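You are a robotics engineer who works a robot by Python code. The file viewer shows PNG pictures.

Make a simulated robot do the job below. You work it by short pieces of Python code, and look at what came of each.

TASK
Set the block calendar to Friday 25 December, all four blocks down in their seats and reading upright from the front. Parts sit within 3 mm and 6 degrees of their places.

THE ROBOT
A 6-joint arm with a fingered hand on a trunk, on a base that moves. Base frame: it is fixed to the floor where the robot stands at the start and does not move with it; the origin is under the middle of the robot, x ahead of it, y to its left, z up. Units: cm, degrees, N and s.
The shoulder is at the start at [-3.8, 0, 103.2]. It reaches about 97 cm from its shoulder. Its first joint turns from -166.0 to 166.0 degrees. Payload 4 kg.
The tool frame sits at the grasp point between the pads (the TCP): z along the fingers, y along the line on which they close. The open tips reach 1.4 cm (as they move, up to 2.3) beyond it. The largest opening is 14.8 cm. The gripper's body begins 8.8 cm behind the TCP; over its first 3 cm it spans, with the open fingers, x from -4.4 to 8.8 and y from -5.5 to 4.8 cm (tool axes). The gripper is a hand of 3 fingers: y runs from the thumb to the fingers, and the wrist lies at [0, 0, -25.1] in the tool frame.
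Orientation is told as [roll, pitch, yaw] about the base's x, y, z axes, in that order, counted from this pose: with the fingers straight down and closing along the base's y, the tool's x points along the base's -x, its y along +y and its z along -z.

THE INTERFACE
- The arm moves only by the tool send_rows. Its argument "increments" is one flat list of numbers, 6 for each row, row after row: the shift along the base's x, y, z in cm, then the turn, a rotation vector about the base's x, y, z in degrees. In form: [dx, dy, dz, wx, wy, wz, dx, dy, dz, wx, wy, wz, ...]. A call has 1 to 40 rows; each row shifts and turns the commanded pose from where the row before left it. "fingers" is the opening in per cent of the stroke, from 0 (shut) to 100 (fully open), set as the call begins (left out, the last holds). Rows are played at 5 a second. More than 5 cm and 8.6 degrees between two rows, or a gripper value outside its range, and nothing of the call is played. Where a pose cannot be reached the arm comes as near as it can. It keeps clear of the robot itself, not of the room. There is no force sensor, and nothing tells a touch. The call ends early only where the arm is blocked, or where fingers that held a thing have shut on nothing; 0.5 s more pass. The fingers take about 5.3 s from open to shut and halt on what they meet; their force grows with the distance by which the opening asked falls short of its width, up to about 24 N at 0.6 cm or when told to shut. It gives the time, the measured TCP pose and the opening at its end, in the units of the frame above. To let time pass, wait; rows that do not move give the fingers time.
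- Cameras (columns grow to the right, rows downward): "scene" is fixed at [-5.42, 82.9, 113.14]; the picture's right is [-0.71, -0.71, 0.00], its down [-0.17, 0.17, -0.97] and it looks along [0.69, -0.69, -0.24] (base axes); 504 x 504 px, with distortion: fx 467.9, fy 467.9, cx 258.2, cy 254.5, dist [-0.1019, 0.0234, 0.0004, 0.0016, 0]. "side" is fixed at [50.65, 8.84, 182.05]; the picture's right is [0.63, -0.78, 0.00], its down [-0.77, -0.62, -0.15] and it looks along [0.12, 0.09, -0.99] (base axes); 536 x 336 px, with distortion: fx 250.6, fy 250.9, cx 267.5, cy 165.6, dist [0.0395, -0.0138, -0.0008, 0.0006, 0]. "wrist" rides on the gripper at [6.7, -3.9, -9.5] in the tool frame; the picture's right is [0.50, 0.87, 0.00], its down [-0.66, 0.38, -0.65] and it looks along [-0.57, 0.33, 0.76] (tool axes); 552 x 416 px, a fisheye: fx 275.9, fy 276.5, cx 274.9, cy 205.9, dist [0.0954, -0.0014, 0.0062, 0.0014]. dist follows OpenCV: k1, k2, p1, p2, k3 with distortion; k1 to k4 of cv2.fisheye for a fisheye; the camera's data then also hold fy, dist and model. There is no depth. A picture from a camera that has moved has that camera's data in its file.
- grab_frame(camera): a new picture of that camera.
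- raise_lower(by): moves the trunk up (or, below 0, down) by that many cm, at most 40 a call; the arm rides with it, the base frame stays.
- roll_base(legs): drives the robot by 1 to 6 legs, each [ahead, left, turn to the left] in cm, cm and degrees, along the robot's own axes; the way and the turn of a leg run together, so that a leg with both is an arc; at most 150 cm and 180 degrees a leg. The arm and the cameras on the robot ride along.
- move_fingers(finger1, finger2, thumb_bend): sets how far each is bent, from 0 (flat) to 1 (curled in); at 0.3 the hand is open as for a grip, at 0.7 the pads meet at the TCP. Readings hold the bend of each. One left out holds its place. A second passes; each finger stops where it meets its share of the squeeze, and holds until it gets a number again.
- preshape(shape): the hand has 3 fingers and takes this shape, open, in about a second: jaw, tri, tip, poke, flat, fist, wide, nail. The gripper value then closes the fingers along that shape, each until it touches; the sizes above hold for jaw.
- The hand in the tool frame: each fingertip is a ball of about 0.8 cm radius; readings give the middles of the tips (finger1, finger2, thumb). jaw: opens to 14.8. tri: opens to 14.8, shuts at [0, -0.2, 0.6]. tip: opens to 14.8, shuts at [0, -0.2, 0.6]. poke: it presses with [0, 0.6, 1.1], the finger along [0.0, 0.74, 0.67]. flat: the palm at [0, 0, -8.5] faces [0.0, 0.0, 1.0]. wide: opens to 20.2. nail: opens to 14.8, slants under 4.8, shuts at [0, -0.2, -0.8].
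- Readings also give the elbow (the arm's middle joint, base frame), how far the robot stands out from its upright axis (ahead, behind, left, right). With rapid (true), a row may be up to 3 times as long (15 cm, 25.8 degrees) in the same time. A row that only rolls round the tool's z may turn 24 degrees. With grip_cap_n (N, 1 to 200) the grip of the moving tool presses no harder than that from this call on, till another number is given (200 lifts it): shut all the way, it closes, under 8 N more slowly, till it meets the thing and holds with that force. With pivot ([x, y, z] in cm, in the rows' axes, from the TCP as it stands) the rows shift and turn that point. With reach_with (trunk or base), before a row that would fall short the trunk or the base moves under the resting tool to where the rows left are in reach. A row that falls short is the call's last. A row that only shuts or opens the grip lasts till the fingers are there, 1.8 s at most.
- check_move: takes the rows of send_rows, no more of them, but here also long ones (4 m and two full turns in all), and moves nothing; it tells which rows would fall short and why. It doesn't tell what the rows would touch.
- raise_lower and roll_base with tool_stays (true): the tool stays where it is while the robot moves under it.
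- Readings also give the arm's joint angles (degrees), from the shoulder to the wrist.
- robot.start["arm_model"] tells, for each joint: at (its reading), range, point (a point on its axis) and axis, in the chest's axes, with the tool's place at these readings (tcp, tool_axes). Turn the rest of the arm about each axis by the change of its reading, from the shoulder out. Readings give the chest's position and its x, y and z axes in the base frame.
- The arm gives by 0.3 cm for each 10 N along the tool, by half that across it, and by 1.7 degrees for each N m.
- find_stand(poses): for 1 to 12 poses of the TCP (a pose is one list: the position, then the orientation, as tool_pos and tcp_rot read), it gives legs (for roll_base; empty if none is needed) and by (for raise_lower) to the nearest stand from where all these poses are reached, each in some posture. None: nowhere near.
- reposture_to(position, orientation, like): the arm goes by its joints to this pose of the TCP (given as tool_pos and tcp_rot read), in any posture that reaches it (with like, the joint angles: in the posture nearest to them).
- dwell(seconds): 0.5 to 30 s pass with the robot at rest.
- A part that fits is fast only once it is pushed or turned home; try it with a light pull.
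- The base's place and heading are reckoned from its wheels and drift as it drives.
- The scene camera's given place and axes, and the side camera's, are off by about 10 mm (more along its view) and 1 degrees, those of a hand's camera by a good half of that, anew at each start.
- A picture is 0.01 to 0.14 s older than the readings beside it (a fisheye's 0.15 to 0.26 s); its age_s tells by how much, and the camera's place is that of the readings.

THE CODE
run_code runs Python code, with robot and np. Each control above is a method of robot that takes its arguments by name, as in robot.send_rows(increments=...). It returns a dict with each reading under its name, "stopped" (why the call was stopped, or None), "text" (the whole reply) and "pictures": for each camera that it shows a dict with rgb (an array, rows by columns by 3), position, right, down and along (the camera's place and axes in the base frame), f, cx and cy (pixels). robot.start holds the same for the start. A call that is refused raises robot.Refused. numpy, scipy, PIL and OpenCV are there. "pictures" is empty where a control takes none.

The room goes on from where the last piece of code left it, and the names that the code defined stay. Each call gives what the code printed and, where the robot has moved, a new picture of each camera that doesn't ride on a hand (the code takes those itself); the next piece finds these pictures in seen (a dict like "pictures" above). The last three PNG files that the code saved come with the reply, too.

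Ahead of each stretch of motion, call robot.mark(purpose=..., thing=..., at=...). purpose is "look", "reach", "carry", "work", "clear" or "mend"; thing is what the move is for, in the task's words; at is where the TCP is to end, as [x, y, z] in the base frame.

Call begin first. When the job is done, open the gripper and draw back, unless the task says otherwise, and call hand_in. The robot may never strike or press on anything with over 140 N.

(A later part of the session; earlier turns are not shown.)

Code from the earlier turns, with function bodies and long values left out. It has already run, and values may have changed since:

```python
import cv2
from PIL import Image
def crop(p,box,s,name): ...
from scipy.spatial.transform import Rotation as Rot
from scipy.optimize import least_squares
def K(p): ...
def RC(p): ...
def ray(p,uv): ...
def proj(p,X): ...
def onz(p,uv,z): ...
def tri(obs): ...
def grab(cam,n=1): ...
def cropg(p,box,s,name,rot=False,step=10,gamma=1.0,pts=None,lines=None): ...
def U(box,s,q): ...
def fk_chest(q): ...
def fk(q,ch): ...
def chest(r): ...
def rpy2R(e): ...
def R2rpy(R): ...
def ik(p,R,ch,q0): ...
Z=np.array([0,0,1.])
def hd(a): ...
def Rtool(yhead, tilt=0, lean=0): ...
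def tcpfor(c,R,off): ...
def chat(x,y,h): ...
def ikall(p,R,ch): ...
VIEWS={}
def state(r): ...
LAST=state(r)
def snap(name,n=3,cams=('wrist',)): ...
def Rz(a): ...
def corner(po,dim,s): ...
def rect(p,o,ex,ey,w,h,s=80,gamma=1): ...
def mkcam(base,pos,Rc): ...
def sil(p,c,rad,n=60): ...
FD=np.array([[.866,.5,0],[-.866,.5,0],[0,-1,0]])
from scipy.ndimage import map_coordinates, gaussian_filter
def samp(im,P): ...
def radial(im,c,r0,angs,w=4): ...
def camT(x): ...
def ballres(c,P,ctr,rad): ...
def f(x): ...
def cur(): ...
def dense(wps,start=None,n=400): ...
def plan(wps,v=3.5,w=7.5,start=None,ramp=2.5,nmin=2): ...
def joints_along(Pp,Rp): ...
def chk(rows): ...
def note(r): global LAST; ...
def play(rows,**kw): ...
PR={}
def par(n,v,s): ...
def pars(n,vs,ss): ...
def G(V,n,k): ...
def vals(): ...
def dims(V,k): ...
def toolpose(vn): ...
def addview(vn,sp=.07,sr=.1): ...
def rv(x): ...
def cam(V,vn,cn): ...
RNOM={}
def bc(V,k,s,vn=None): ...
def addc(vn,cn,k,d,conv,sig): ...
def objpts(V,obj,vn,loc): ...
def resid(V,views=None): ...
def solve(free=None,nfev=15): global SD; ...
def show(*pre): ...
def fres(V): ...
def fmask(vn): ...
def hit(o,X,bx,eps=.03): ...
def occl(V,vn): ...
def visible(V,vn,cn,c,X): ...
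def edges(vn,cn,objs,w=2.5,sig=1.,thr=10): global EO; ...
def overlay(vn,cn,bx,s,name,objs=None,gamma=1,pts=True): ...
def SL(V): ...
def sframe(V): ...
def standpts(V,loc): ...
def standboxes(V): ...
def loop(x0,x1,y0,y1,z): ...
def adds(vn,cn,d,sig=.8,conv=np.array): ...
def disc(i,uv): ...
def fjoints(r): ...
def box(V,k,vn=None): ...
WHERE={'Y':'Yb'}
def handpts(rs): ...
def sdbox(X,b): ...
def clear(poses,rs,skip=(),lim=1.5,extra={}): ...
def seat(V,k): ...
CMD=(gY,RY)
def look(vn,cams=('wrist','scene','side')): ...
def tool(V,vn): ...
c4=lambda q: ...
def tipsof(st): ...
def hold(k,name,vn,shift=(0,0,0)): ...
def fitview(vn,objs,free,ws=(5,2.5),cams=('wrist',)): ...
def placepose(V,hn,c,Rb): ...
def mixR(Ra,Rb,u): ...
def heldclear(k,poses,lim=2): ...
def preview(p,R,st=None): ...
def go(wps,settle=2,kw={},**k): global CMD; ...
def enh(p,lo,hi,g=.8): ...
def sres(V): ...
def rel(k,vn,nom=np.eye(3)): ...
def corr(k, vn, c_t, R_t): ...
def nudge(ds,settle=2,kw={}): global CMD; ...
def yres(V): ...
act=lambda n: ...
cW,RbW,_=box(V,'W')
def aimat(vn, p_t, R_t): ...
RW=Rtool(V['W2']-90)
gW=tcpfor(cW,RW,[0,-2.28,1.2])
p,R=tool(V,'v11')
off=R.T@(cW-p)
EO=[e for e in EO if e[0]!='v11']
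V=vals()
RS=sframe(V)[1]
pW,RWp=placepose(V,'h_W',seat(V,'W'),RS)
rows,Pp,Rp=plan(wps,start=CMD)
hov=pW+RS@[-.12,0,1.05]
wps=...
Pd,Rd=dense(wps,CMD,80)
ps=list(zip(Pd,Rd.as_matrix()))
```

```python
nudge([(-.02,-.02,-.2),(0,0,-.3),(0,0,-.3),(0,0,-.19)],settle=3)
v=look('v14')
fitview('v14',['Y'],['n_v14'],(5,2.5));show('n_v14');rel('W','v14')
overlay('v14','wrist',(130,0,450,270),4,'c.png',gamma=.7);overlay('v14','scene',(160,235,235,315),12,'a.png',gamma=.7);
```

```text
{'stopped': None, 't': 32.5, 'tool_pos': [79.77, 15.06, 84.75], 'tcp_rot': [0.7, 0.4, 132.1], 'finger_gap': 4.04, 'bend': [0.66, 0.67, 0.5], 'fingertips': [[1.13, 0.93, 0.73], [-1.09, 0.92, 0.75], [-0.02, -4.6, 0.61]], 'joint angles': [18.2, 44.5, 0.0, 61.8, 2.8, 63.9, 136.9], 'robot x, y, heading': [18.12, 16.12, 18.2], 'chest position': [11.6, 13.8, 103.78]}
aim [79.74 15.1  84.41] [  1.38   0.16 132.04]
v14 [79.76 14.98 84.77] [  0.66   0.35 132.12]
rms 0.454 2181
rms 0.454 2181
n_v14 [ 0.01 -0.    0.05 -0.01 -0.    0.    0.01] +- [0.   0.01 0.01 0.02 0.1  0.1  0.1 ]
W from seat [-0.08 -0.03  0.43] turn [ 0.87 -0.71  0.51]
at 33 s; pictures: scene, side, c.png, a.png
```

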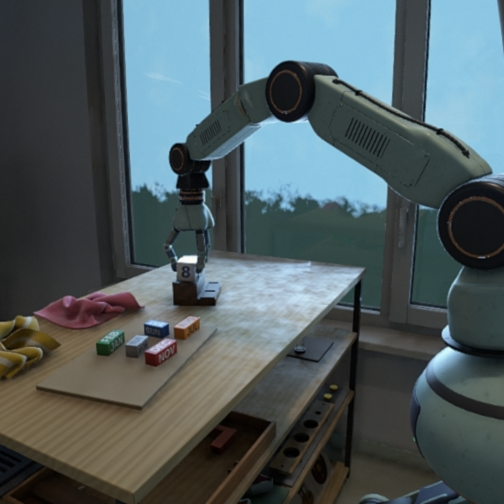

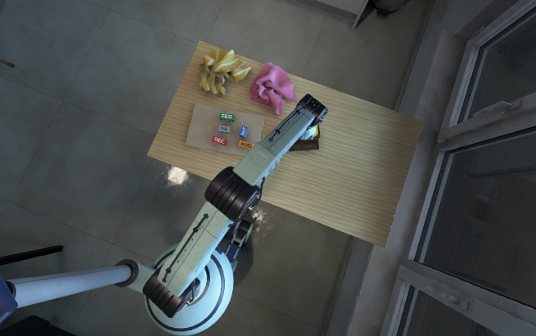

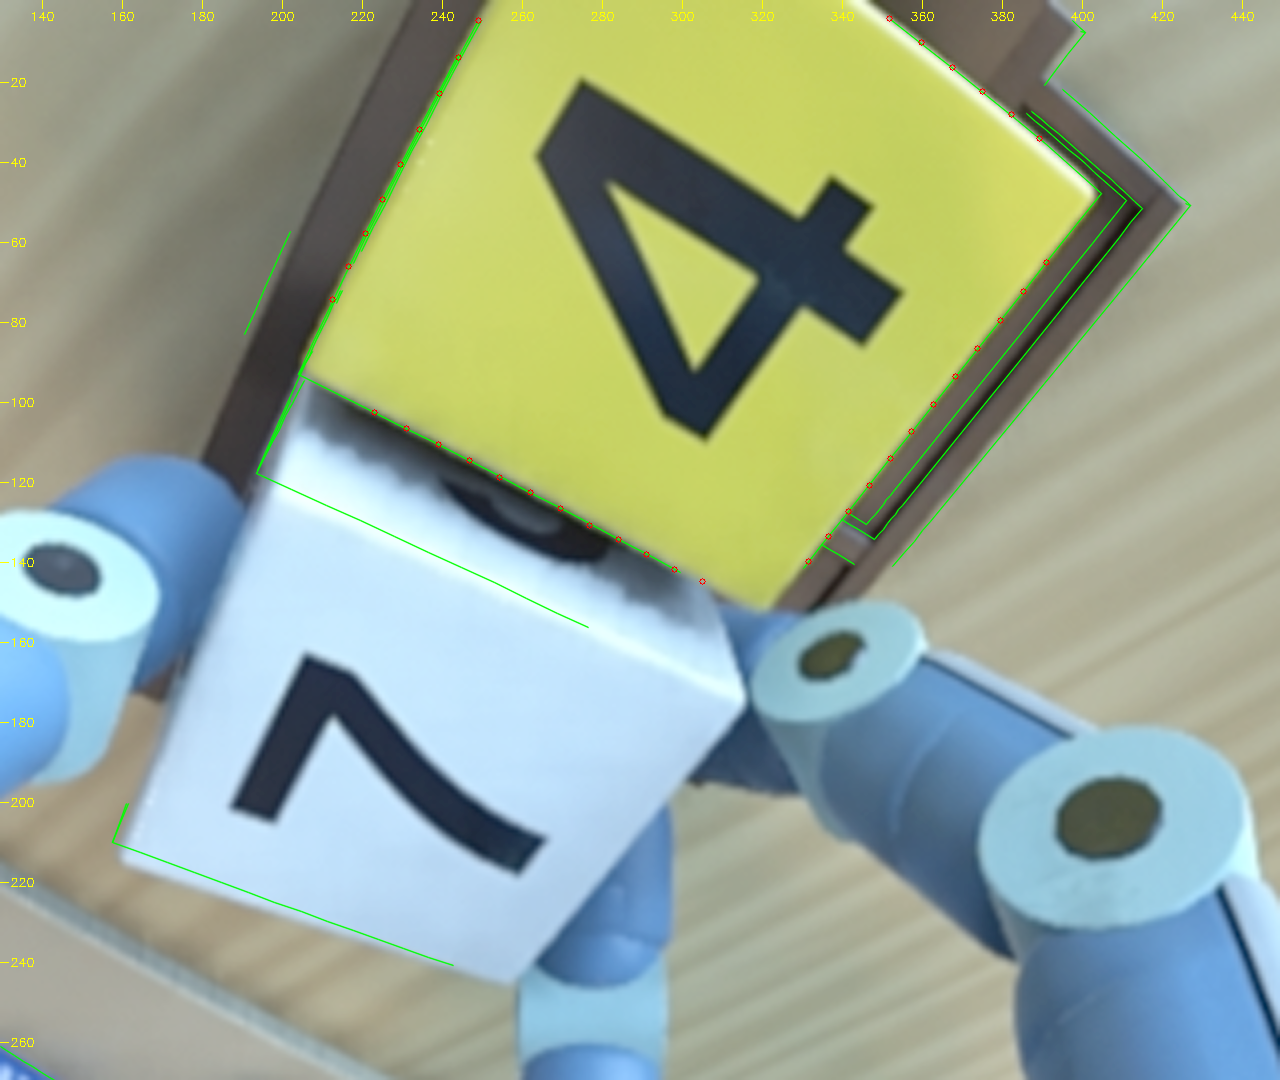

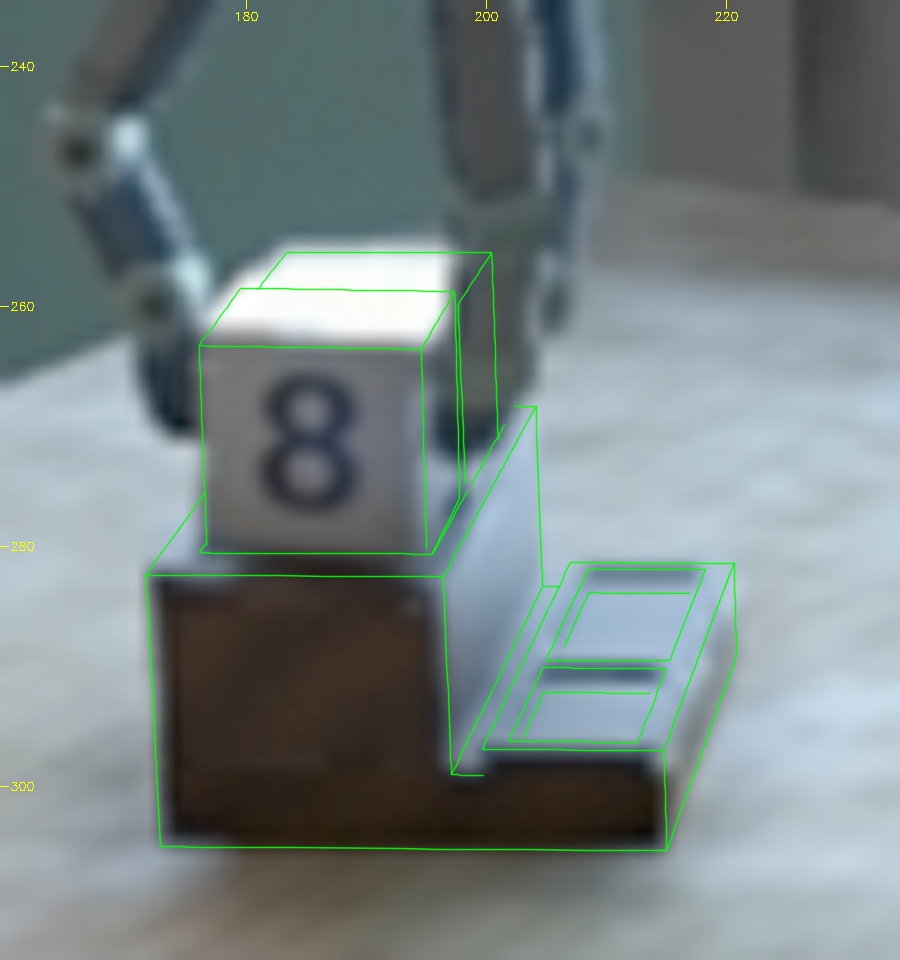

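```python
VIEWS['v14']['wrist']['rgb']=grab('wrist',8)['rgb']
V=vals();c13=cam(V,'v13','wrist');c14=cam(V,'v14','wrist');cT=camT(G(V,'wc',6))
# dense alignment of the top face between v13 and v14, in the tool frame
x=G(V,'h_W',6);Rb=rv(x[3:])@RNOM['h_W'];h=V['a']/2
g=np.linspace(-1.06,1.06,110);L=np.array([(a,b,1) for a in g for b in g])*h
def gray(p): return gaussian_filter(p['rgb'].astype(float).mean(2),1.0)
g13,g14=gray(c13),gray(c14);u0=proj(cT,x[:3]+L@Rb.T);i0=map_coordinates(g13,u0[:,::-1].T,order=1)
def f(y):
    u=proj(cT,x[:3]+y[:3]+L@(rv(y[3:6])@Rb).T);return map_coordinates(g14,u[:,::-1].T,order=1)*y[6]+y[7]-i0
s=least_squares(f,[-.05,.1,-.05,.01,.01,.01,1,0.01],loss='soft_l1',f_scale=4,diff_step=None,x_scale=[.05]*3+[1]*3+[.1,5]);print('in hand change',s.x,np.std(s.fun))
RS=sframe(V)[1]
for vn,y in(('v13',np.zeros(6)),('v14',s.x)):
    p,R=tool(V,vn);c=p+R@(x[:3]+y[:3]);Rw=R@rv(y[3:6])@Rb
    print(vn,RS.T@(c-seat(V,'W')),np.degrees(Rot.from_matrix(RS.T@Rw).as_rotvec()))
    print([(RS.T@(c+Rw@np.array([a,b,-1])*h-sframe(V)[0])) for a in(-1,1) for b in(-1,1)])
o,_=sframe(V);ims=[]
for vn in('v9','v8','v6'):
    if vn=='v8':
        for i in range(6): PR[f'n_v8{i}'][0]=PR[f'n_v9{i}'][0]
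    c=dict(cam(vals(),vn,'wrist'));c['rgb']=enh(c,3,130,.7)
    im=np.ascontiguousarray(rect(c,o+RS@[0,7,V['sz3']-.08],RS[:,0],RS[:,1],14,6.6,90))
    for xx in np.arange(-6.5,6.6,.5):
        X=int((xx+7)*90);cv2.line(im,(X,0),(X,12),(255,0,0),1);cv2.line(im,(X,580),(X,594),(255,0,0),1);cv2.putText(im,str(xx),(X-14,26),0,.35,(255,0,0),1)
    ims.append(im)
for n,im in zip('abc',ims): Image.fromarray(im).save(n+'.png')
```

```text
in hand change [ 0.01  0.03 -0.14  3.05 -0.31 -0.15  0.93  0.51] 5.165733475662421
v13 [0.01 0.03 1.01] [ 0.33 -0.69  0.52]
[array([-4.55,  4.78,  5.95]), array([-4.59,  9.13,  5.97]), array([-0.21,  4.82,  6.  ]), array([-0.25,  9.17,  6.03])]
v14 [-0.07 -0.05  0.56] [ 3.93 -0.41  0.65]
[array([-4.64,  4.83,  5.38]), array([-4.69,  9.17,  5.68]), array([-0.29,  4.88,  5.41]), array([-0.35,  9.21,  5.71])]
at 33 s; pictures: a.png, b.png, c.png
```

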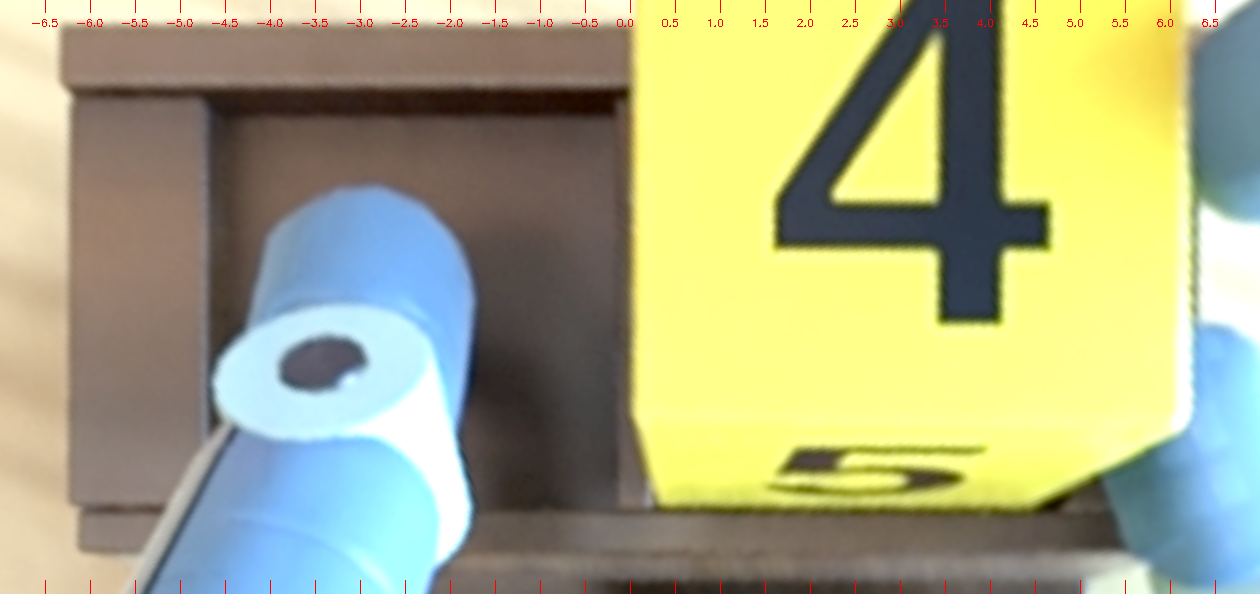

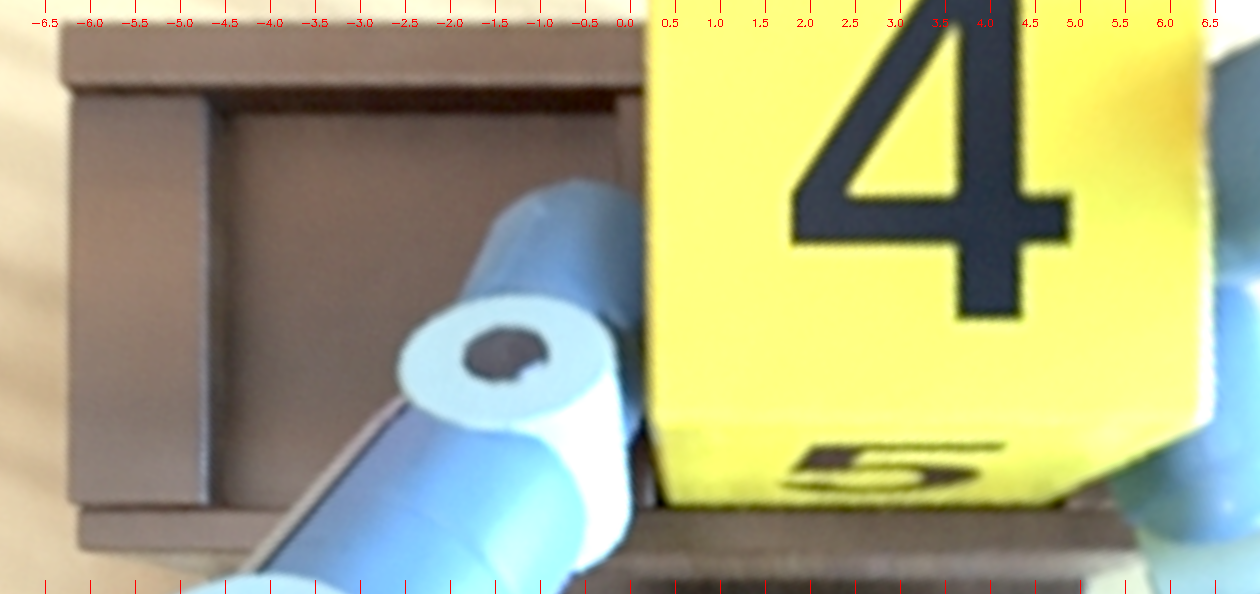

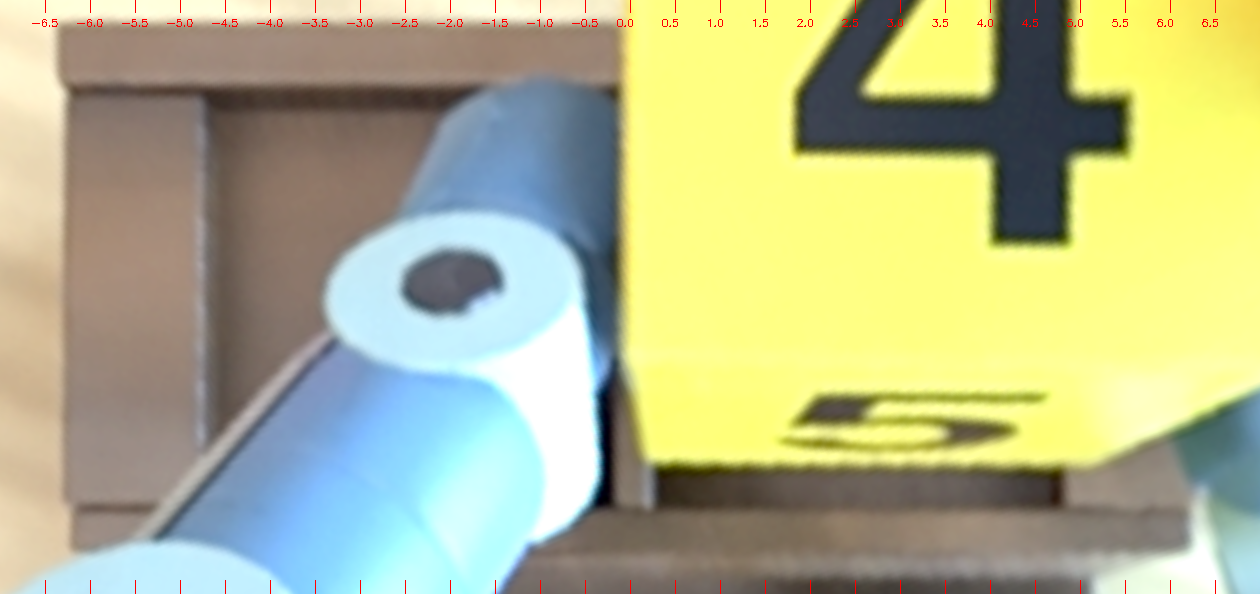

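```python
robot.mark(purpose='mend',thing='number cube with the 2',at=list(CMD[0]+RS@[.03,-.14,0]))
nudge([(0,0,.35),(.03,-.14,.22)],settle=3)
v=look('v15');fitview('v15',['Y'],['n_v15'],(5,2.5))
def wchange(vn):
    V=vals();g1=gray(VIEWS[vn]['wrist'])
    def f(y):
        u=proj(cT,x[:3]+y[:3]+L@(rv(y[3:6])@Rb).T);return map_coordinates(g1,u[:,::-1].T,order=1)*y[6]+y[7]-i0
    s=least_squares(f,[-.02,.03,-.05,.5,.01,.01,1,0.01],loss='soft_l1',f_scale=4,x_scale=[.05]*3+[1]*3+[.1,5]);y=s.x;print('in hand change',s.x,np.std(s.fun))
    p,R=tool(V,vn);c=p+R@(x[:3]+y[:3]);Rw=R@rv(y[3:6])@Rb
    print(vn,RS.T@(c-seat(V,'W')),np.degrees(Rot.from_matrix(RS.T@Rw).as_rotvec()))
    print([(RS.T@(c+Rw@np.array([a,b,-1])*h-sframe(V)[0])) for a in(-1,1) for b in(-1,1)])
    return c,Rw
cw,Rw=wchange('v15')
overlay('v15','wrist',(130,0,450,270),4,'c.png',gamma=.7);overlay('v15','scene',(160,235,235,315),12,'a.png',gamma=.7);
```

```text
{'stopped': None, 't': 33.6, 'tool_pos': [79.66, 14.96, 85.04], 'tcp_rot': [1.2, 0.2, 132.2], 'finger_gap': 4.05, 'bend': [0.66, 0.67, 0.5], 'fingertips': [[1.13, 0.93, 0.73], [-1.09, 0.92, 0.75], [-0.02, -4.6, 0.61]], 'joint angles': [18.2, 44.4, 0.0, 61.6, 2.5, 64.6, 137.0], 'robot x, y, heading': [18.12, 16.12, 18.2], 'chest position': [11.66, 13.81, 103.78]}
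aim [79.66 14.98 84.98] [  1.38   0.16 132.04]
v15 [79.64 14.86 85.06] [  1.21   0.28 132.2 ]
rms 0.452 2218
rms 0.452 2218
in hand change [ 0.01  0.01 -0.07  1.9  -0.21 -0.24  0.94  1.05] 3.8490340937737724
v15 [-0.04 -0.17  0.69] [ 2.23 -0.42  0.82]
[array([-4.6 ,  4.64,  5.57]), array([-4.66,  8.98,  5.74]), array([-0.26,  4.71,  5.6 ]), array([-0.32,  9.05,  5.77])]
at 34 s; pictures: scene, side, c.png, a.png
```

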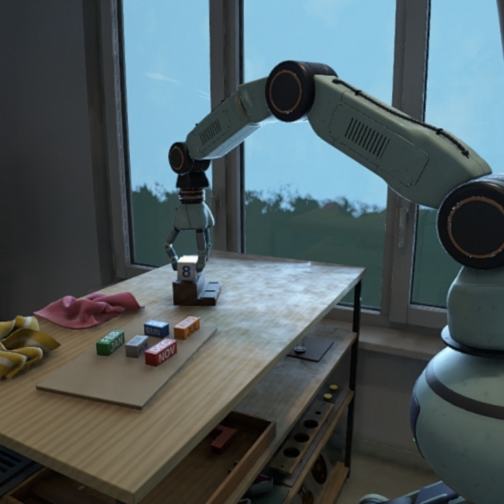

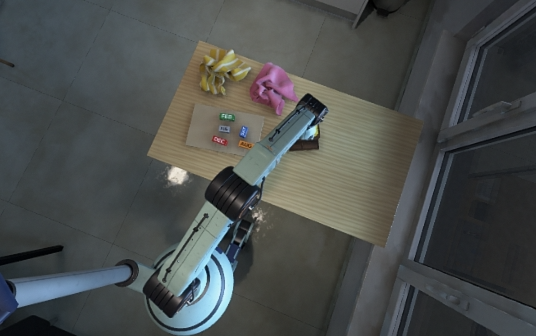

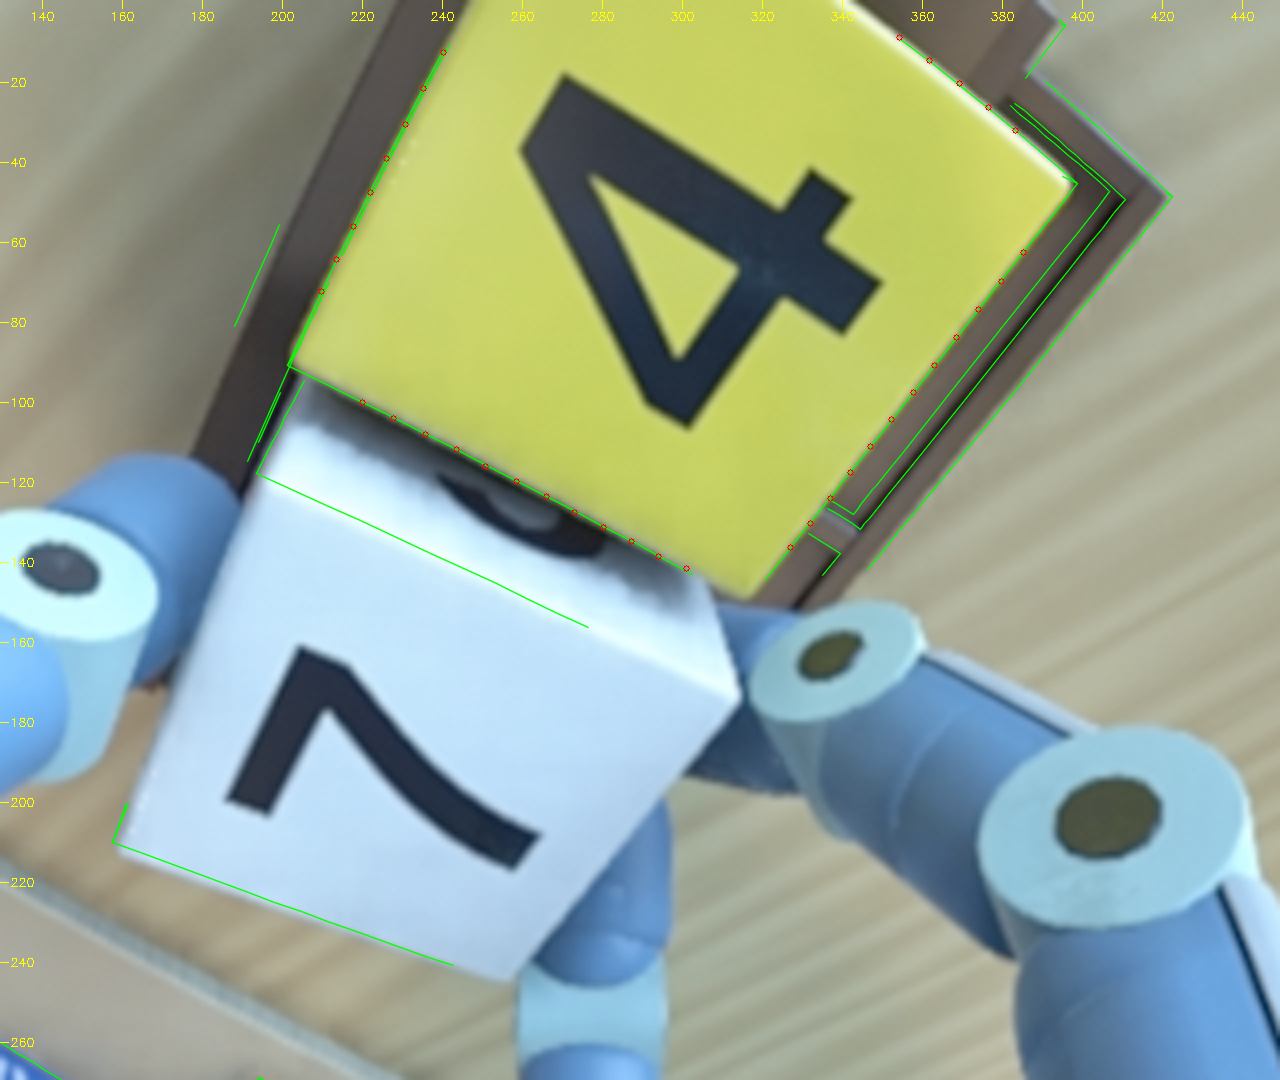

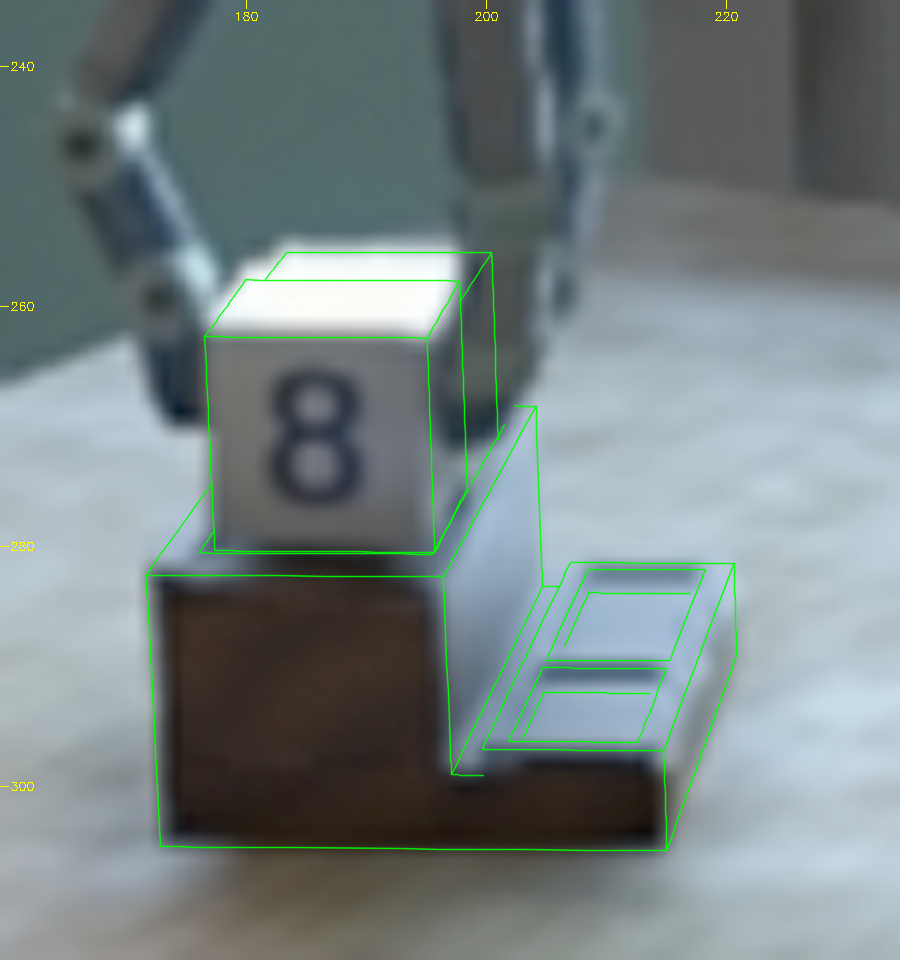

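```python
V=vals();o,RS=sframe(V);p,R=tool(V,'v15');dR=RS@Rw.T
def tgt(zb): c_t=o+RS@[-2.43,6.85,zb+h];return CMD[0]+(c_t+dR@(p-cw)-p),dR@CMD[1]
a_,b_=tgt(5.6),tgt(5.0)
rows=[np.r_[a_[0]-CMD[0],np.degrees(Rot.from_matrix(dR).as_rotvec())]]+[np.r_[(b_[0]-a_[0])*k,0,0,0] for k in(.2,.3,.3,.2)]+[np.zeros(6)]*3
robot.mark(purpose='carry',thing='number cube with the 2',at=list(b_[0]))
play(rows);CMD=b_;print(CMD[0],R2rpy(CMD[1]))
v=look('v16');fitview('v16',['Y'],['n_v16'],(5,2.5));cw,Rw=wchange('v16')
overlay('v16','wrist',(130,0,450,270),4,'c.png',gamma=.7);overlay('v16','scene',(160,235,235,315),12,'a.png',gamma=.7);
```

```text
{'stopped': None, 't': 35.3, 'tool_pos': [79.77, 15.12, 84.42], 'tcp_rot': [3.4, 0.1, 131.4], 'finger_gap': 4.05, 'bend': [0.66, 0.67, 0.5], 'fingertips': [[1.13, 0.93, 0.73], [-1.09, 0.92, 0.75], [-0.02, -4.6, 0.61]], 'joint angles': [17.6, 46.5, 0.0, 58.2, 1.0, 67.6, 139.1], 'robot x, y, heading': [18.12, 16.12, 18.2], 'chest position': [11.66, 13.81, 103.78]}
[79.78 15.05 84.38] [  3.61  -0.24 131.22]
v16 [79.77 15.05 84.41] [  3.4    0.06 131.4 ]
rms 0.448 2245
rms 0.448 2245
in hand change [-0.    0.02 -0.06  1.85 -0.11 -0.25  0.94  0.21] 7.914537841927644
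v16 [-0.09 -0.05  0.04] [-0.02 -0.29  0.03]
[array([-4.68,  4.71,  5.  ]), array([-4.69,  9.05,  5.  ]), array([-0.34,  4.71,  5.02]), array([-0.34,  9.05,  5.02])]
at 35 s; pictures: scene, side, c.png, a.png
```

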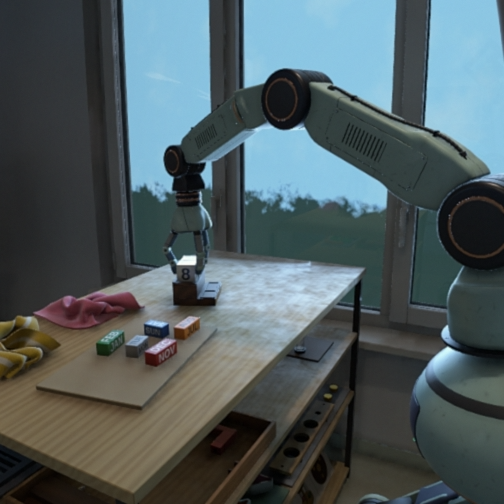

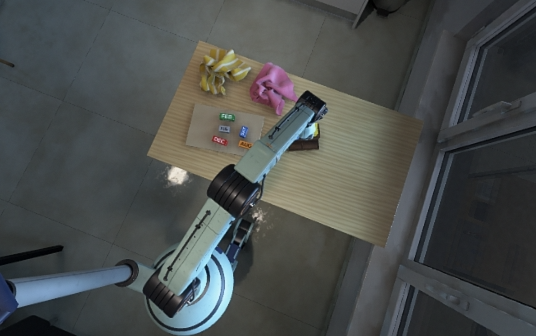

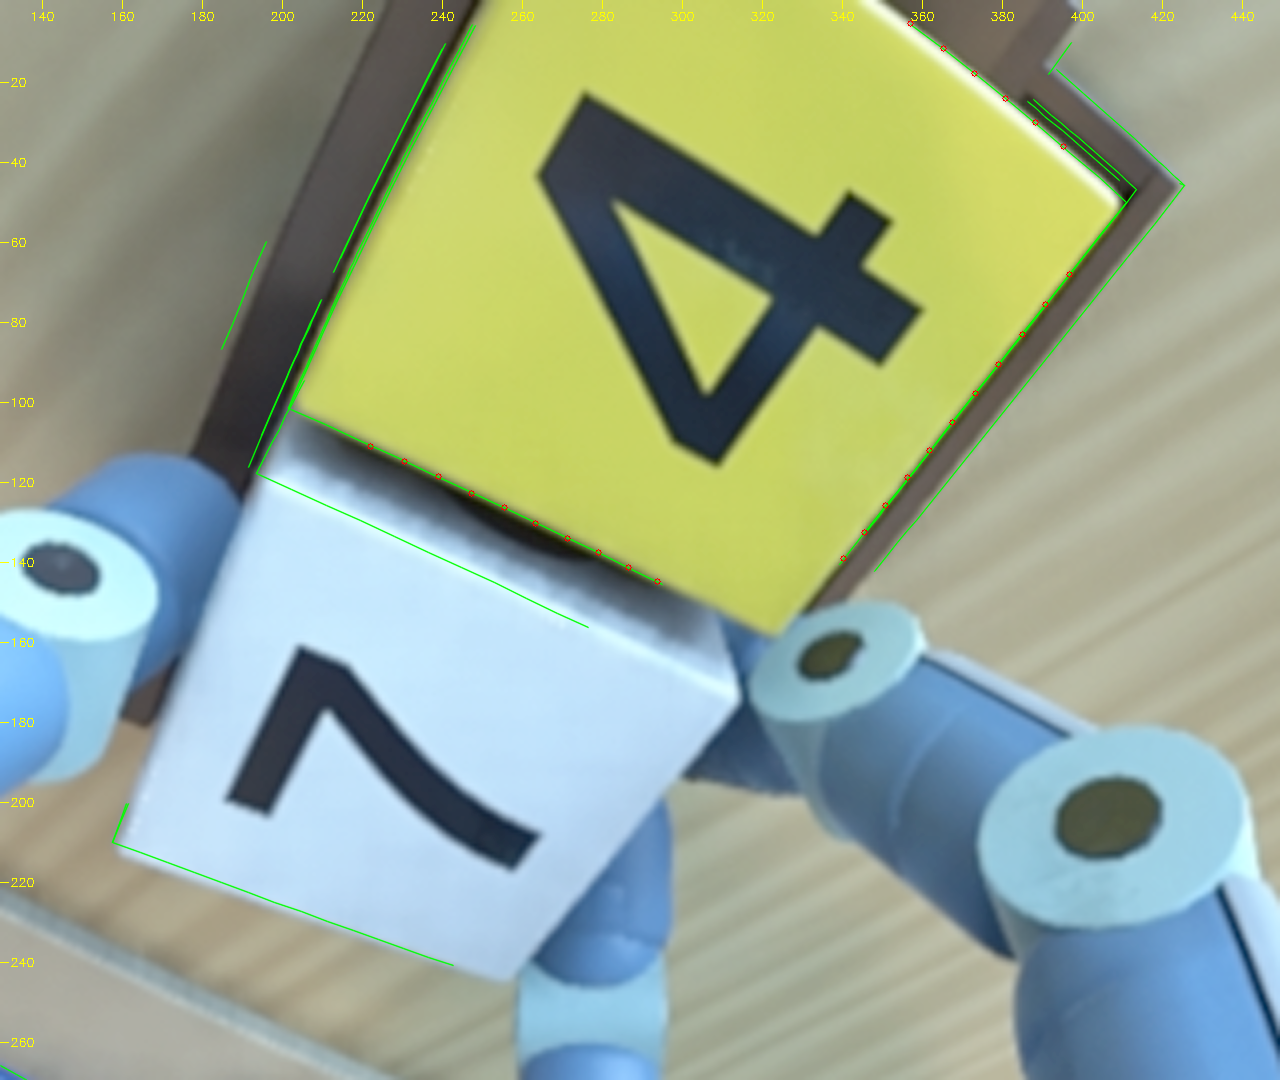

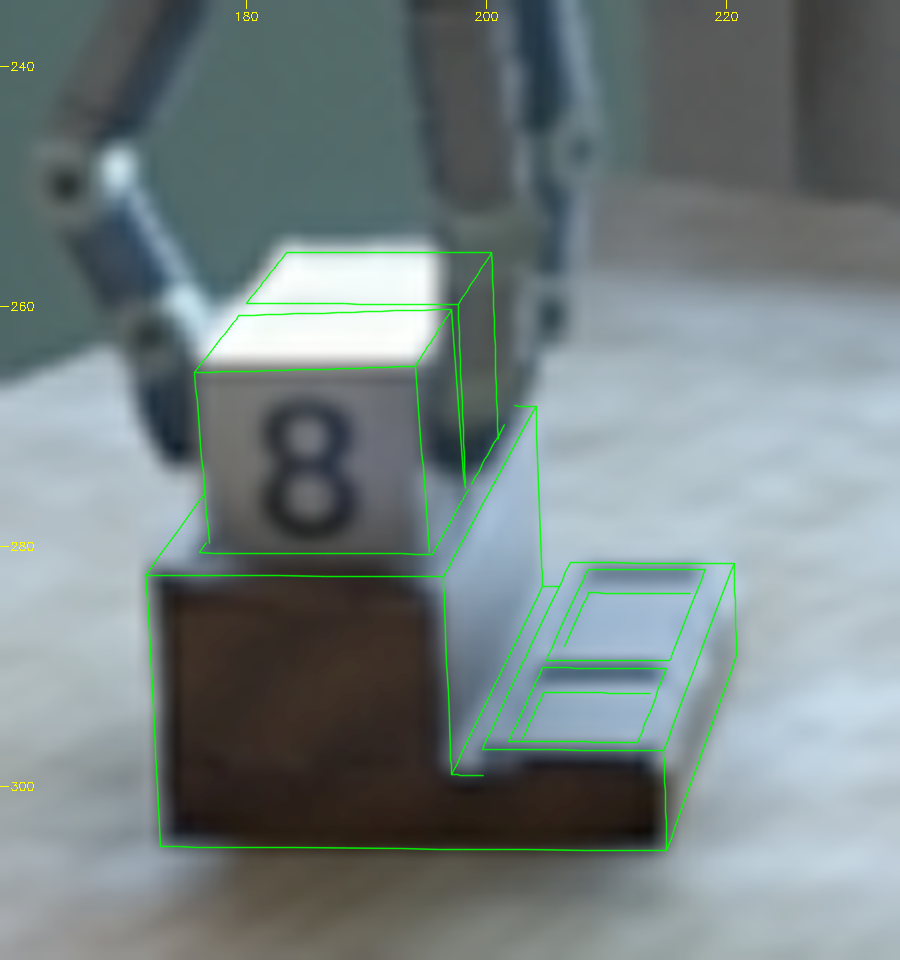

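```python
RNOM['p_W']=RS.copy();pars('p_W',np.r_[cw[:2],seat(V,'W')[2],0,0,0],[.2,.2,.2,.1,.1,2]);WHERE['W']='p_W'
robot.mark(purpose='clear',thing='number cube with the 2',at=list(CMD[0]+4*Z))
note(robot.move_fingers(finger1=.648,finger2=.648,thumb_bend=.3))
v=look('v17');fitview('v17',['Y','W'],['n_v17','p_W'],(5,2.5));rel('W','v17')
overlay('v17','wrist',(0,0,552,416),2,'c.png',gamma=.7)
ims=[]
for vn in('v6','v9','v13'):
    c=dict(cam(vals(),vn,'wrist'));c['rgb']=enh(c,3,130,.7)
    im=np.ascontiguousarray(rect(c,o+RS@[0,2,V['sz1']],RS[:,0],RS[:,1],14,4.8,90))
    for xx in np.arange(-6.5,6.6,.5):
        X=int((xx+7)*90);cv2.line(im,(X,0),(X,12),(255,0,0),1);cv2.putText(im,str(xx),(X-14,26),0,.35,(255,0,0),1)
    for yy in np.arange(0,4.1,.5):
        Y=int((4.4-yy)*90);cv2.line(im,(1200,Y),(1225,Y),(255,0,0),1);cv2.putText(im,str(yy),(1230,Y+4),0,.35,(255,0,0),1)
    ims.append(im);print(vn,RS.T@(c['position']-o))
Image.fromarray(np.vstack(ims)).save('a.png')
```

```text
{'stopped': None, 't': 36.6, 'tool_pos': [79.77, 15.11, 84.45], 'tcp_rot': [3.4, 0.1, 131.4], 'finger_gap': 5.88, 'bend': [0.64, 0.64, 0.46], 'fingertips': [[1.6, 1.01, 0.54], [-1.59, 1.01, 0.6], [-0.08, -6.2, 0.78]], 'joint angles': [17.6, 46.5, 0.0, 58.2, 1.0, 67.6, 139.1], 'robot x, y, heading': [18.12, 16.12, 18.2], 'chest position': [11.65, 13.81, 103.78]}
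v17 [79.76 15.04 84.44] [  3.39   0.06 131.4 ]
rms 0.443 2303
rms 0.443 2302
W from seat [0.02 0.09 0.02] turn [-0.    0.01 -0.1 ]
v6 [ 0.41  2.78 21.12]
v9 [ 0.79  2.8  18.63]
v13 [ 3.69  8.91 18.12]
at 37 s; pictures: scene, side, c.png, a.png
```

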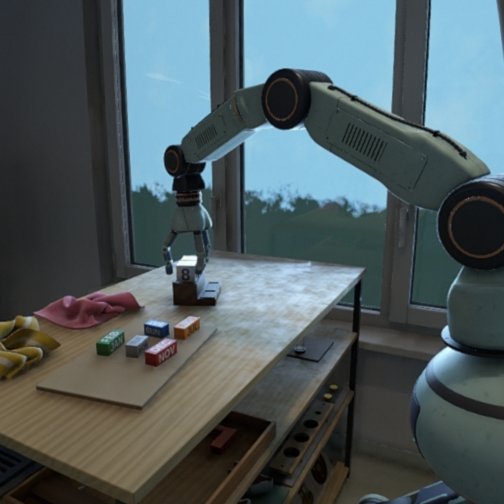

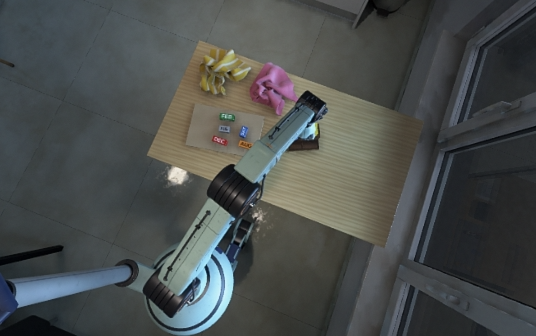

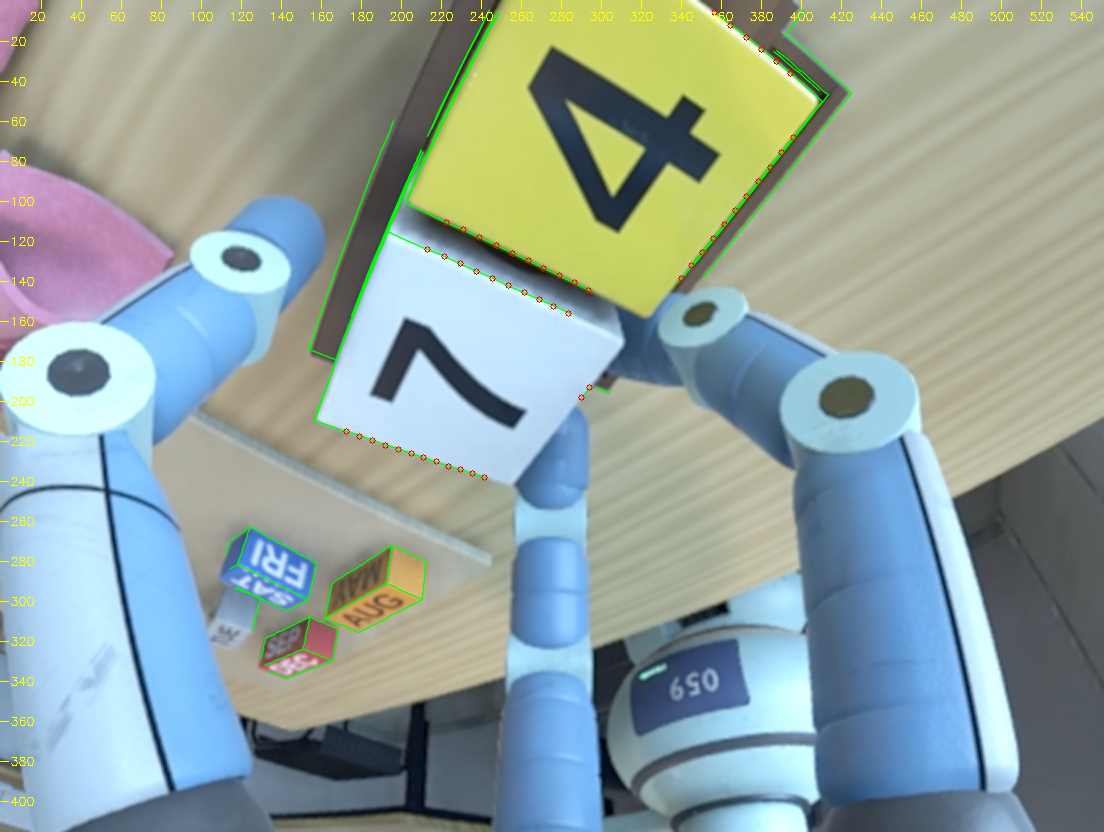

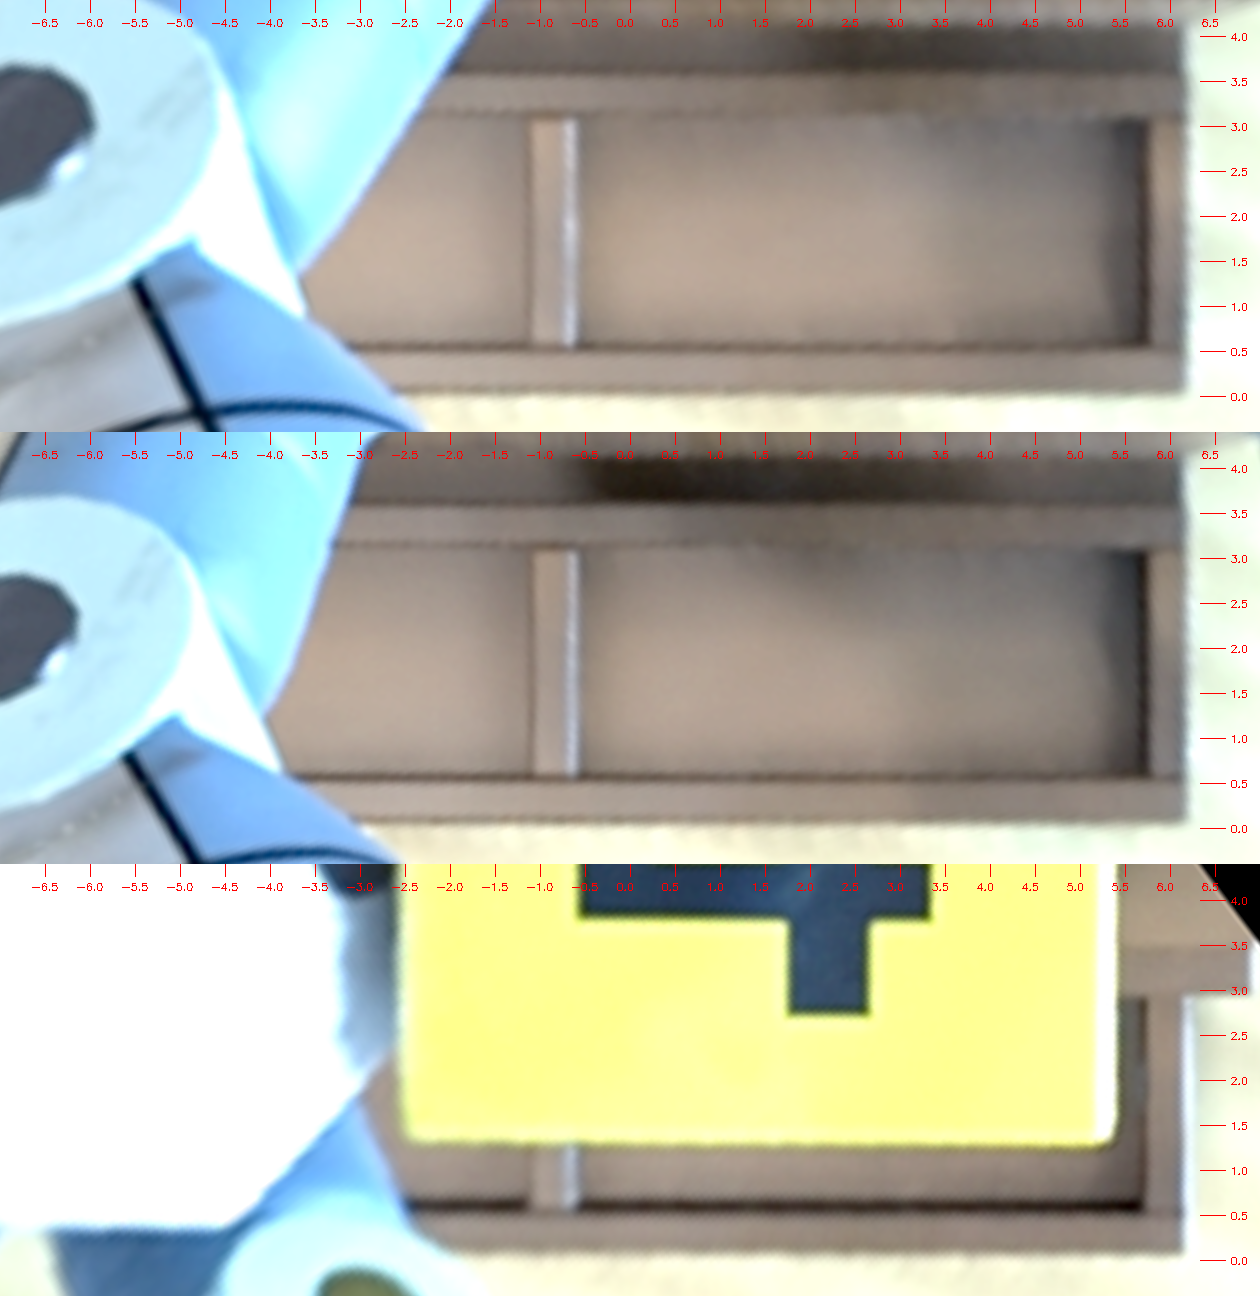

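```python
PR['sz0']=[1.70,1.70,.03]
V=vals();cD,RbD,_=box(V,'D')
for tl in(40,43,46):
    R=Rtool(V['D2'],tl);gp=cD+.42*hd(V['D2']+90)+.28*Z;g=tcpfor(gp,R,[0,-3.6,.6])
    R2=Rtool(V['S2'],tl-90);g2=tcpfor(seat(V,'D')+.42*Z+.28*hd(V['S2']-90),R2,[0,-3.16,.6])
    print(tl,clear([(g,R)],[.7,.7,8.18],lim=2.5),'\n   ',clear([(g2,R2)],[.7,.7,6.8],skip='D'),ikall(g+4*Z,R,chest(LAST)))
RD=Rtool(V['D2'],42);gD=tcpfor(gp,RD,[0,-3.6,.6]);RDp=Rtool(V['D2'],38);preD=tcpfor(gp+3.4*Z,RDp,[0,-3.95,.6])
o1=CMD[0]+RS@[0,-.3,.8];o2=CMD[0]+RS@[-.1,-.4,3.8]
wps=[(o1,CMD[1]),(o2,CMD[1]),(np.r_[((o2+preD)/2)[:2],89],mixR(CMD[1],RDp,.52)),(preD+[.8,-.9,2.2],mixR(CMD[1],RDp,.96)),(preD,RDp)]
rows,Pp,Rp=plan(wps,start=CMD);print(np.c_[Pp,joints_along(Pp,Rp)])
Pd,Rd=dense(wps,CMD,120);print(clear(list(zip(Pd,Rd.as_matrix())),[1.85,1.85,8.18]))
st=dict(LAST);st['fingertips']=(FD*np.array([.7,.7,8.18])[:,None]+.6*Z).tolist()
Image.fromarray(np.hstack([preview(preD,RDp,st),preview(gD,RD,st)])).save('a.png')
```

```text
40 {'D:f1.2t': (0.04, 0), 'D:f2.2t': (0.04, 0), 'D:th.2': (0.23, 0), 'F:f1.0': (0.32, 0), 'T:f1.1': (1.57, 0), 'T:th.1': (1.65, 0), 'E:cam': (1.33, 0), 'A:f1.1': (2.13, 0), 'board:f1.2t': (0.16, 0), 'board:f2.2t': (0.94, 0), 'board:th.2t': (0.55, 0), 'table:f1.2t': (0.94, 0), 'table:f2.2t': (1.72, 0), 'table:th.2t': (1.33, 0)} 
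    {'stand:f1.2t': (0.8, 0), 'stand:f2.2': (-0.23, 0), 'stand:th.2t': (0.33, 0)} [array([-6.14, 53.29,  0.  , 56.91,  2.05, 99.09, 94.49])]
43 {'D:f1.2t': (0.04, 0), 'D:f2.2t': (0.04, 0), 'D:th.2': (0.24, 0), 'F:f1.0': (0.26, 0), 'T:f1.1': (1.57, 0), 'T:th.1': (1.51, 0), 'E:cam': (0.76, 0), 'A:f1.1': (2.13, 0), 'board:f1.1': (0.05, 0), 'board:f2.2t': (0.97, 0), 'board:th.2t': (0.55, 0), 'table:f1.1': (0.84, 0), 'table:f2.2t': (1.75, 0), 'table:th.2t': (1.33, 0)} 
    {'stand:f1.2t': (0.78, 0), 'stand:f2.2': (-0.17, 0), 'stand:th.2t': (0.33, 0)} [array([ -6.05,  56.16,   0.  ,  52.43,   2.26, 103.69,  94.52])]
46 {'D:f1.2t': (0.04, 0), 'D:f2.2t': (0.04, 0), 'D:th.2': (0.24, 0), 'F:f1.0': (0.26, 0), 'T:f1.1': (1.57, 0), 'T:th.1': (1.38, 0), 'E:cam': (0.43, 0), 'A:f1.1': (2.13, 0), 'board:f1.1': (-0.09, 0), 'board:f2.2t': (0.99, 0), 'board:th.2t': (0.55, 0), 'board:cam': (2.33, 0), 'table:f1.1': (0.69, 0), 'table:f2.2t': (1.77, 0), 'table:th.2t': (1.33, 0)} 
    {'stand:f1.2t': (0.75, 0), 'stand:f2.2': (-0.11, 0), 'stand:th.2t': (0.33, 0)} [array([ -5.98,  59.23,   0.  ,  47.59,   2.48, 108.46,  94.58])]
[[ 79.78  15.05  84.38  17.71  47.15   0.    57.14   1.15  68.46 139.05   0.  ]
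 [ 79.54  14.85  85.43  17.94  45.97   0.    57.72   1.18  69.07 138.82   0.  ]
 [ 79.45  14.86  87.92  18.06  44.3    0.    56.77   1.17  71.68 138.75   0.  ]
 [ 77.74  16.63  88.64  17.33  42.15   0.    59.75   3.36  72.77 132.69   0.  ]
 [ 76.04  18.57  88.8   16.27  41.1    0.    61.66   5.23  74.48 126.49   0.  ]
 [ 74.34  20.54  88.9   14.92  40.6    0.    62.74   6.52  76.86 120.83   0.  ]
 [ 72.63  22.52  88.96  13.26  40.53   0.    63.21   7.23  79.7  115.76   0.  ]
 [ 70.89  24.53  88.99  11.26  40.78   0.    63.25   7.42  82.83 111.24   0.  ]
 [ 69.07  26.6   88.94   8.88  41.3    0.    63.12   7.14  86.01 107.25   0.  ]
 [ 67.2   28.74  88.45   6.12  42.3    0.    62.97   6.48  88.81 103.72   0.  ]
 [ 65.29  30.92  87.6    3.02  43.82   0.    62.6    5.48  91.35 100.6    0.  ]
 [ 63.36  33.11  86.4   -0.35  45.91   0.    61.92   4.2   93.7   97.85   0.  ]
 [ 61.45  35.28  84.64  -3.89  48.78   0.    60.79   2.7   95.66  95.44   0.  ]
 [ 60.59  36.25  82.87  -5.52  51.07   0.    60.05   1.94  95.81  94.41   0.  ]
 [ 60.4   36.46  82.09  -5.88  51.94   0.    59.81   1.76  95.55  94.17   0.  ]]
{'Y:f1.2': (0.18, 0), 'W:f1.2t': (-0.12, 0), 'W:f2.2t': (-0.17, 0), 'stand:f1.2t': (1.4, 0), 'stand:f2.2t': (1.41, 0)}
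at 37 s; pictures: a.png
```

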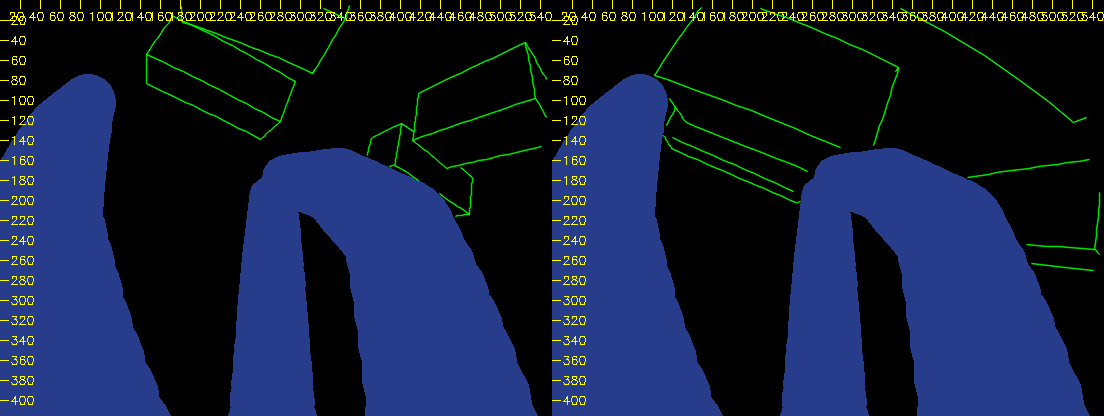

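```python
robot.mark(purpose='reach',thing='month bar with DEC',at=list(gD))
go(wps,settle=0)
note(robot.move_fingers(finger1=.712,finger2=.712))
v=look('v18');overlay('v18','wrist',(0,0,552,416),2,'c.png',gamma=.8);overlay('v18','scene',(160,235,235,315),12,'a.png',gamma=.7);
```

```text
{'stopped': None, 't': 39.8, 'tool_pos': [60.41, 36.63, 82.16], 'tcp_rot': [-0.2, -38.2, -160.0], 'finger_gap': 8.38, 'bend': [0.64, 0.64, 0.3], 'fingertips': [[1.6, 1.01, 0.54], [-1.59, 1.01, 0.6], [0.02, -8.76, 0.35]], 'joint angles': [-6.0, 51.9, 0.0, 59.7, 1.9, 95.8, 94.1], 'robot x, y, heading': [18.12, 16.12, 18.2], 'chest position': [11.66, 13.82, 103.78]}
aim [60.4  36.46 82.09] [  -0.    -38.   -160.23]
{'stopped': None, 't': 41.0, 'tool_pos': [60.43, 36.61, 82.2], 'tcp_rot': [-0.2, -38.1, -160.0], 'finger_gap': 7.63, 'bend': [0.7, 0.7, 0.3], 'fingertips': [[0.68, 0.26, 0.44], [-0.65, 0.42, 0.47], [0.02, -8.76, 0.35]], 'joint angles': [-6.0, 51.8, 0.0, 59.8, 1.9, 95.7, 94.1], 'robot x, y, heading': [18.12, 16.12, 18.2], 'chest position': [11.65, 13.81, 103.78]}
v18 [60.52 36.55 82.21] [  -0.27  -38.07 -159.98]
at 41 s; pictures: scene, side, c.png, a.png
```

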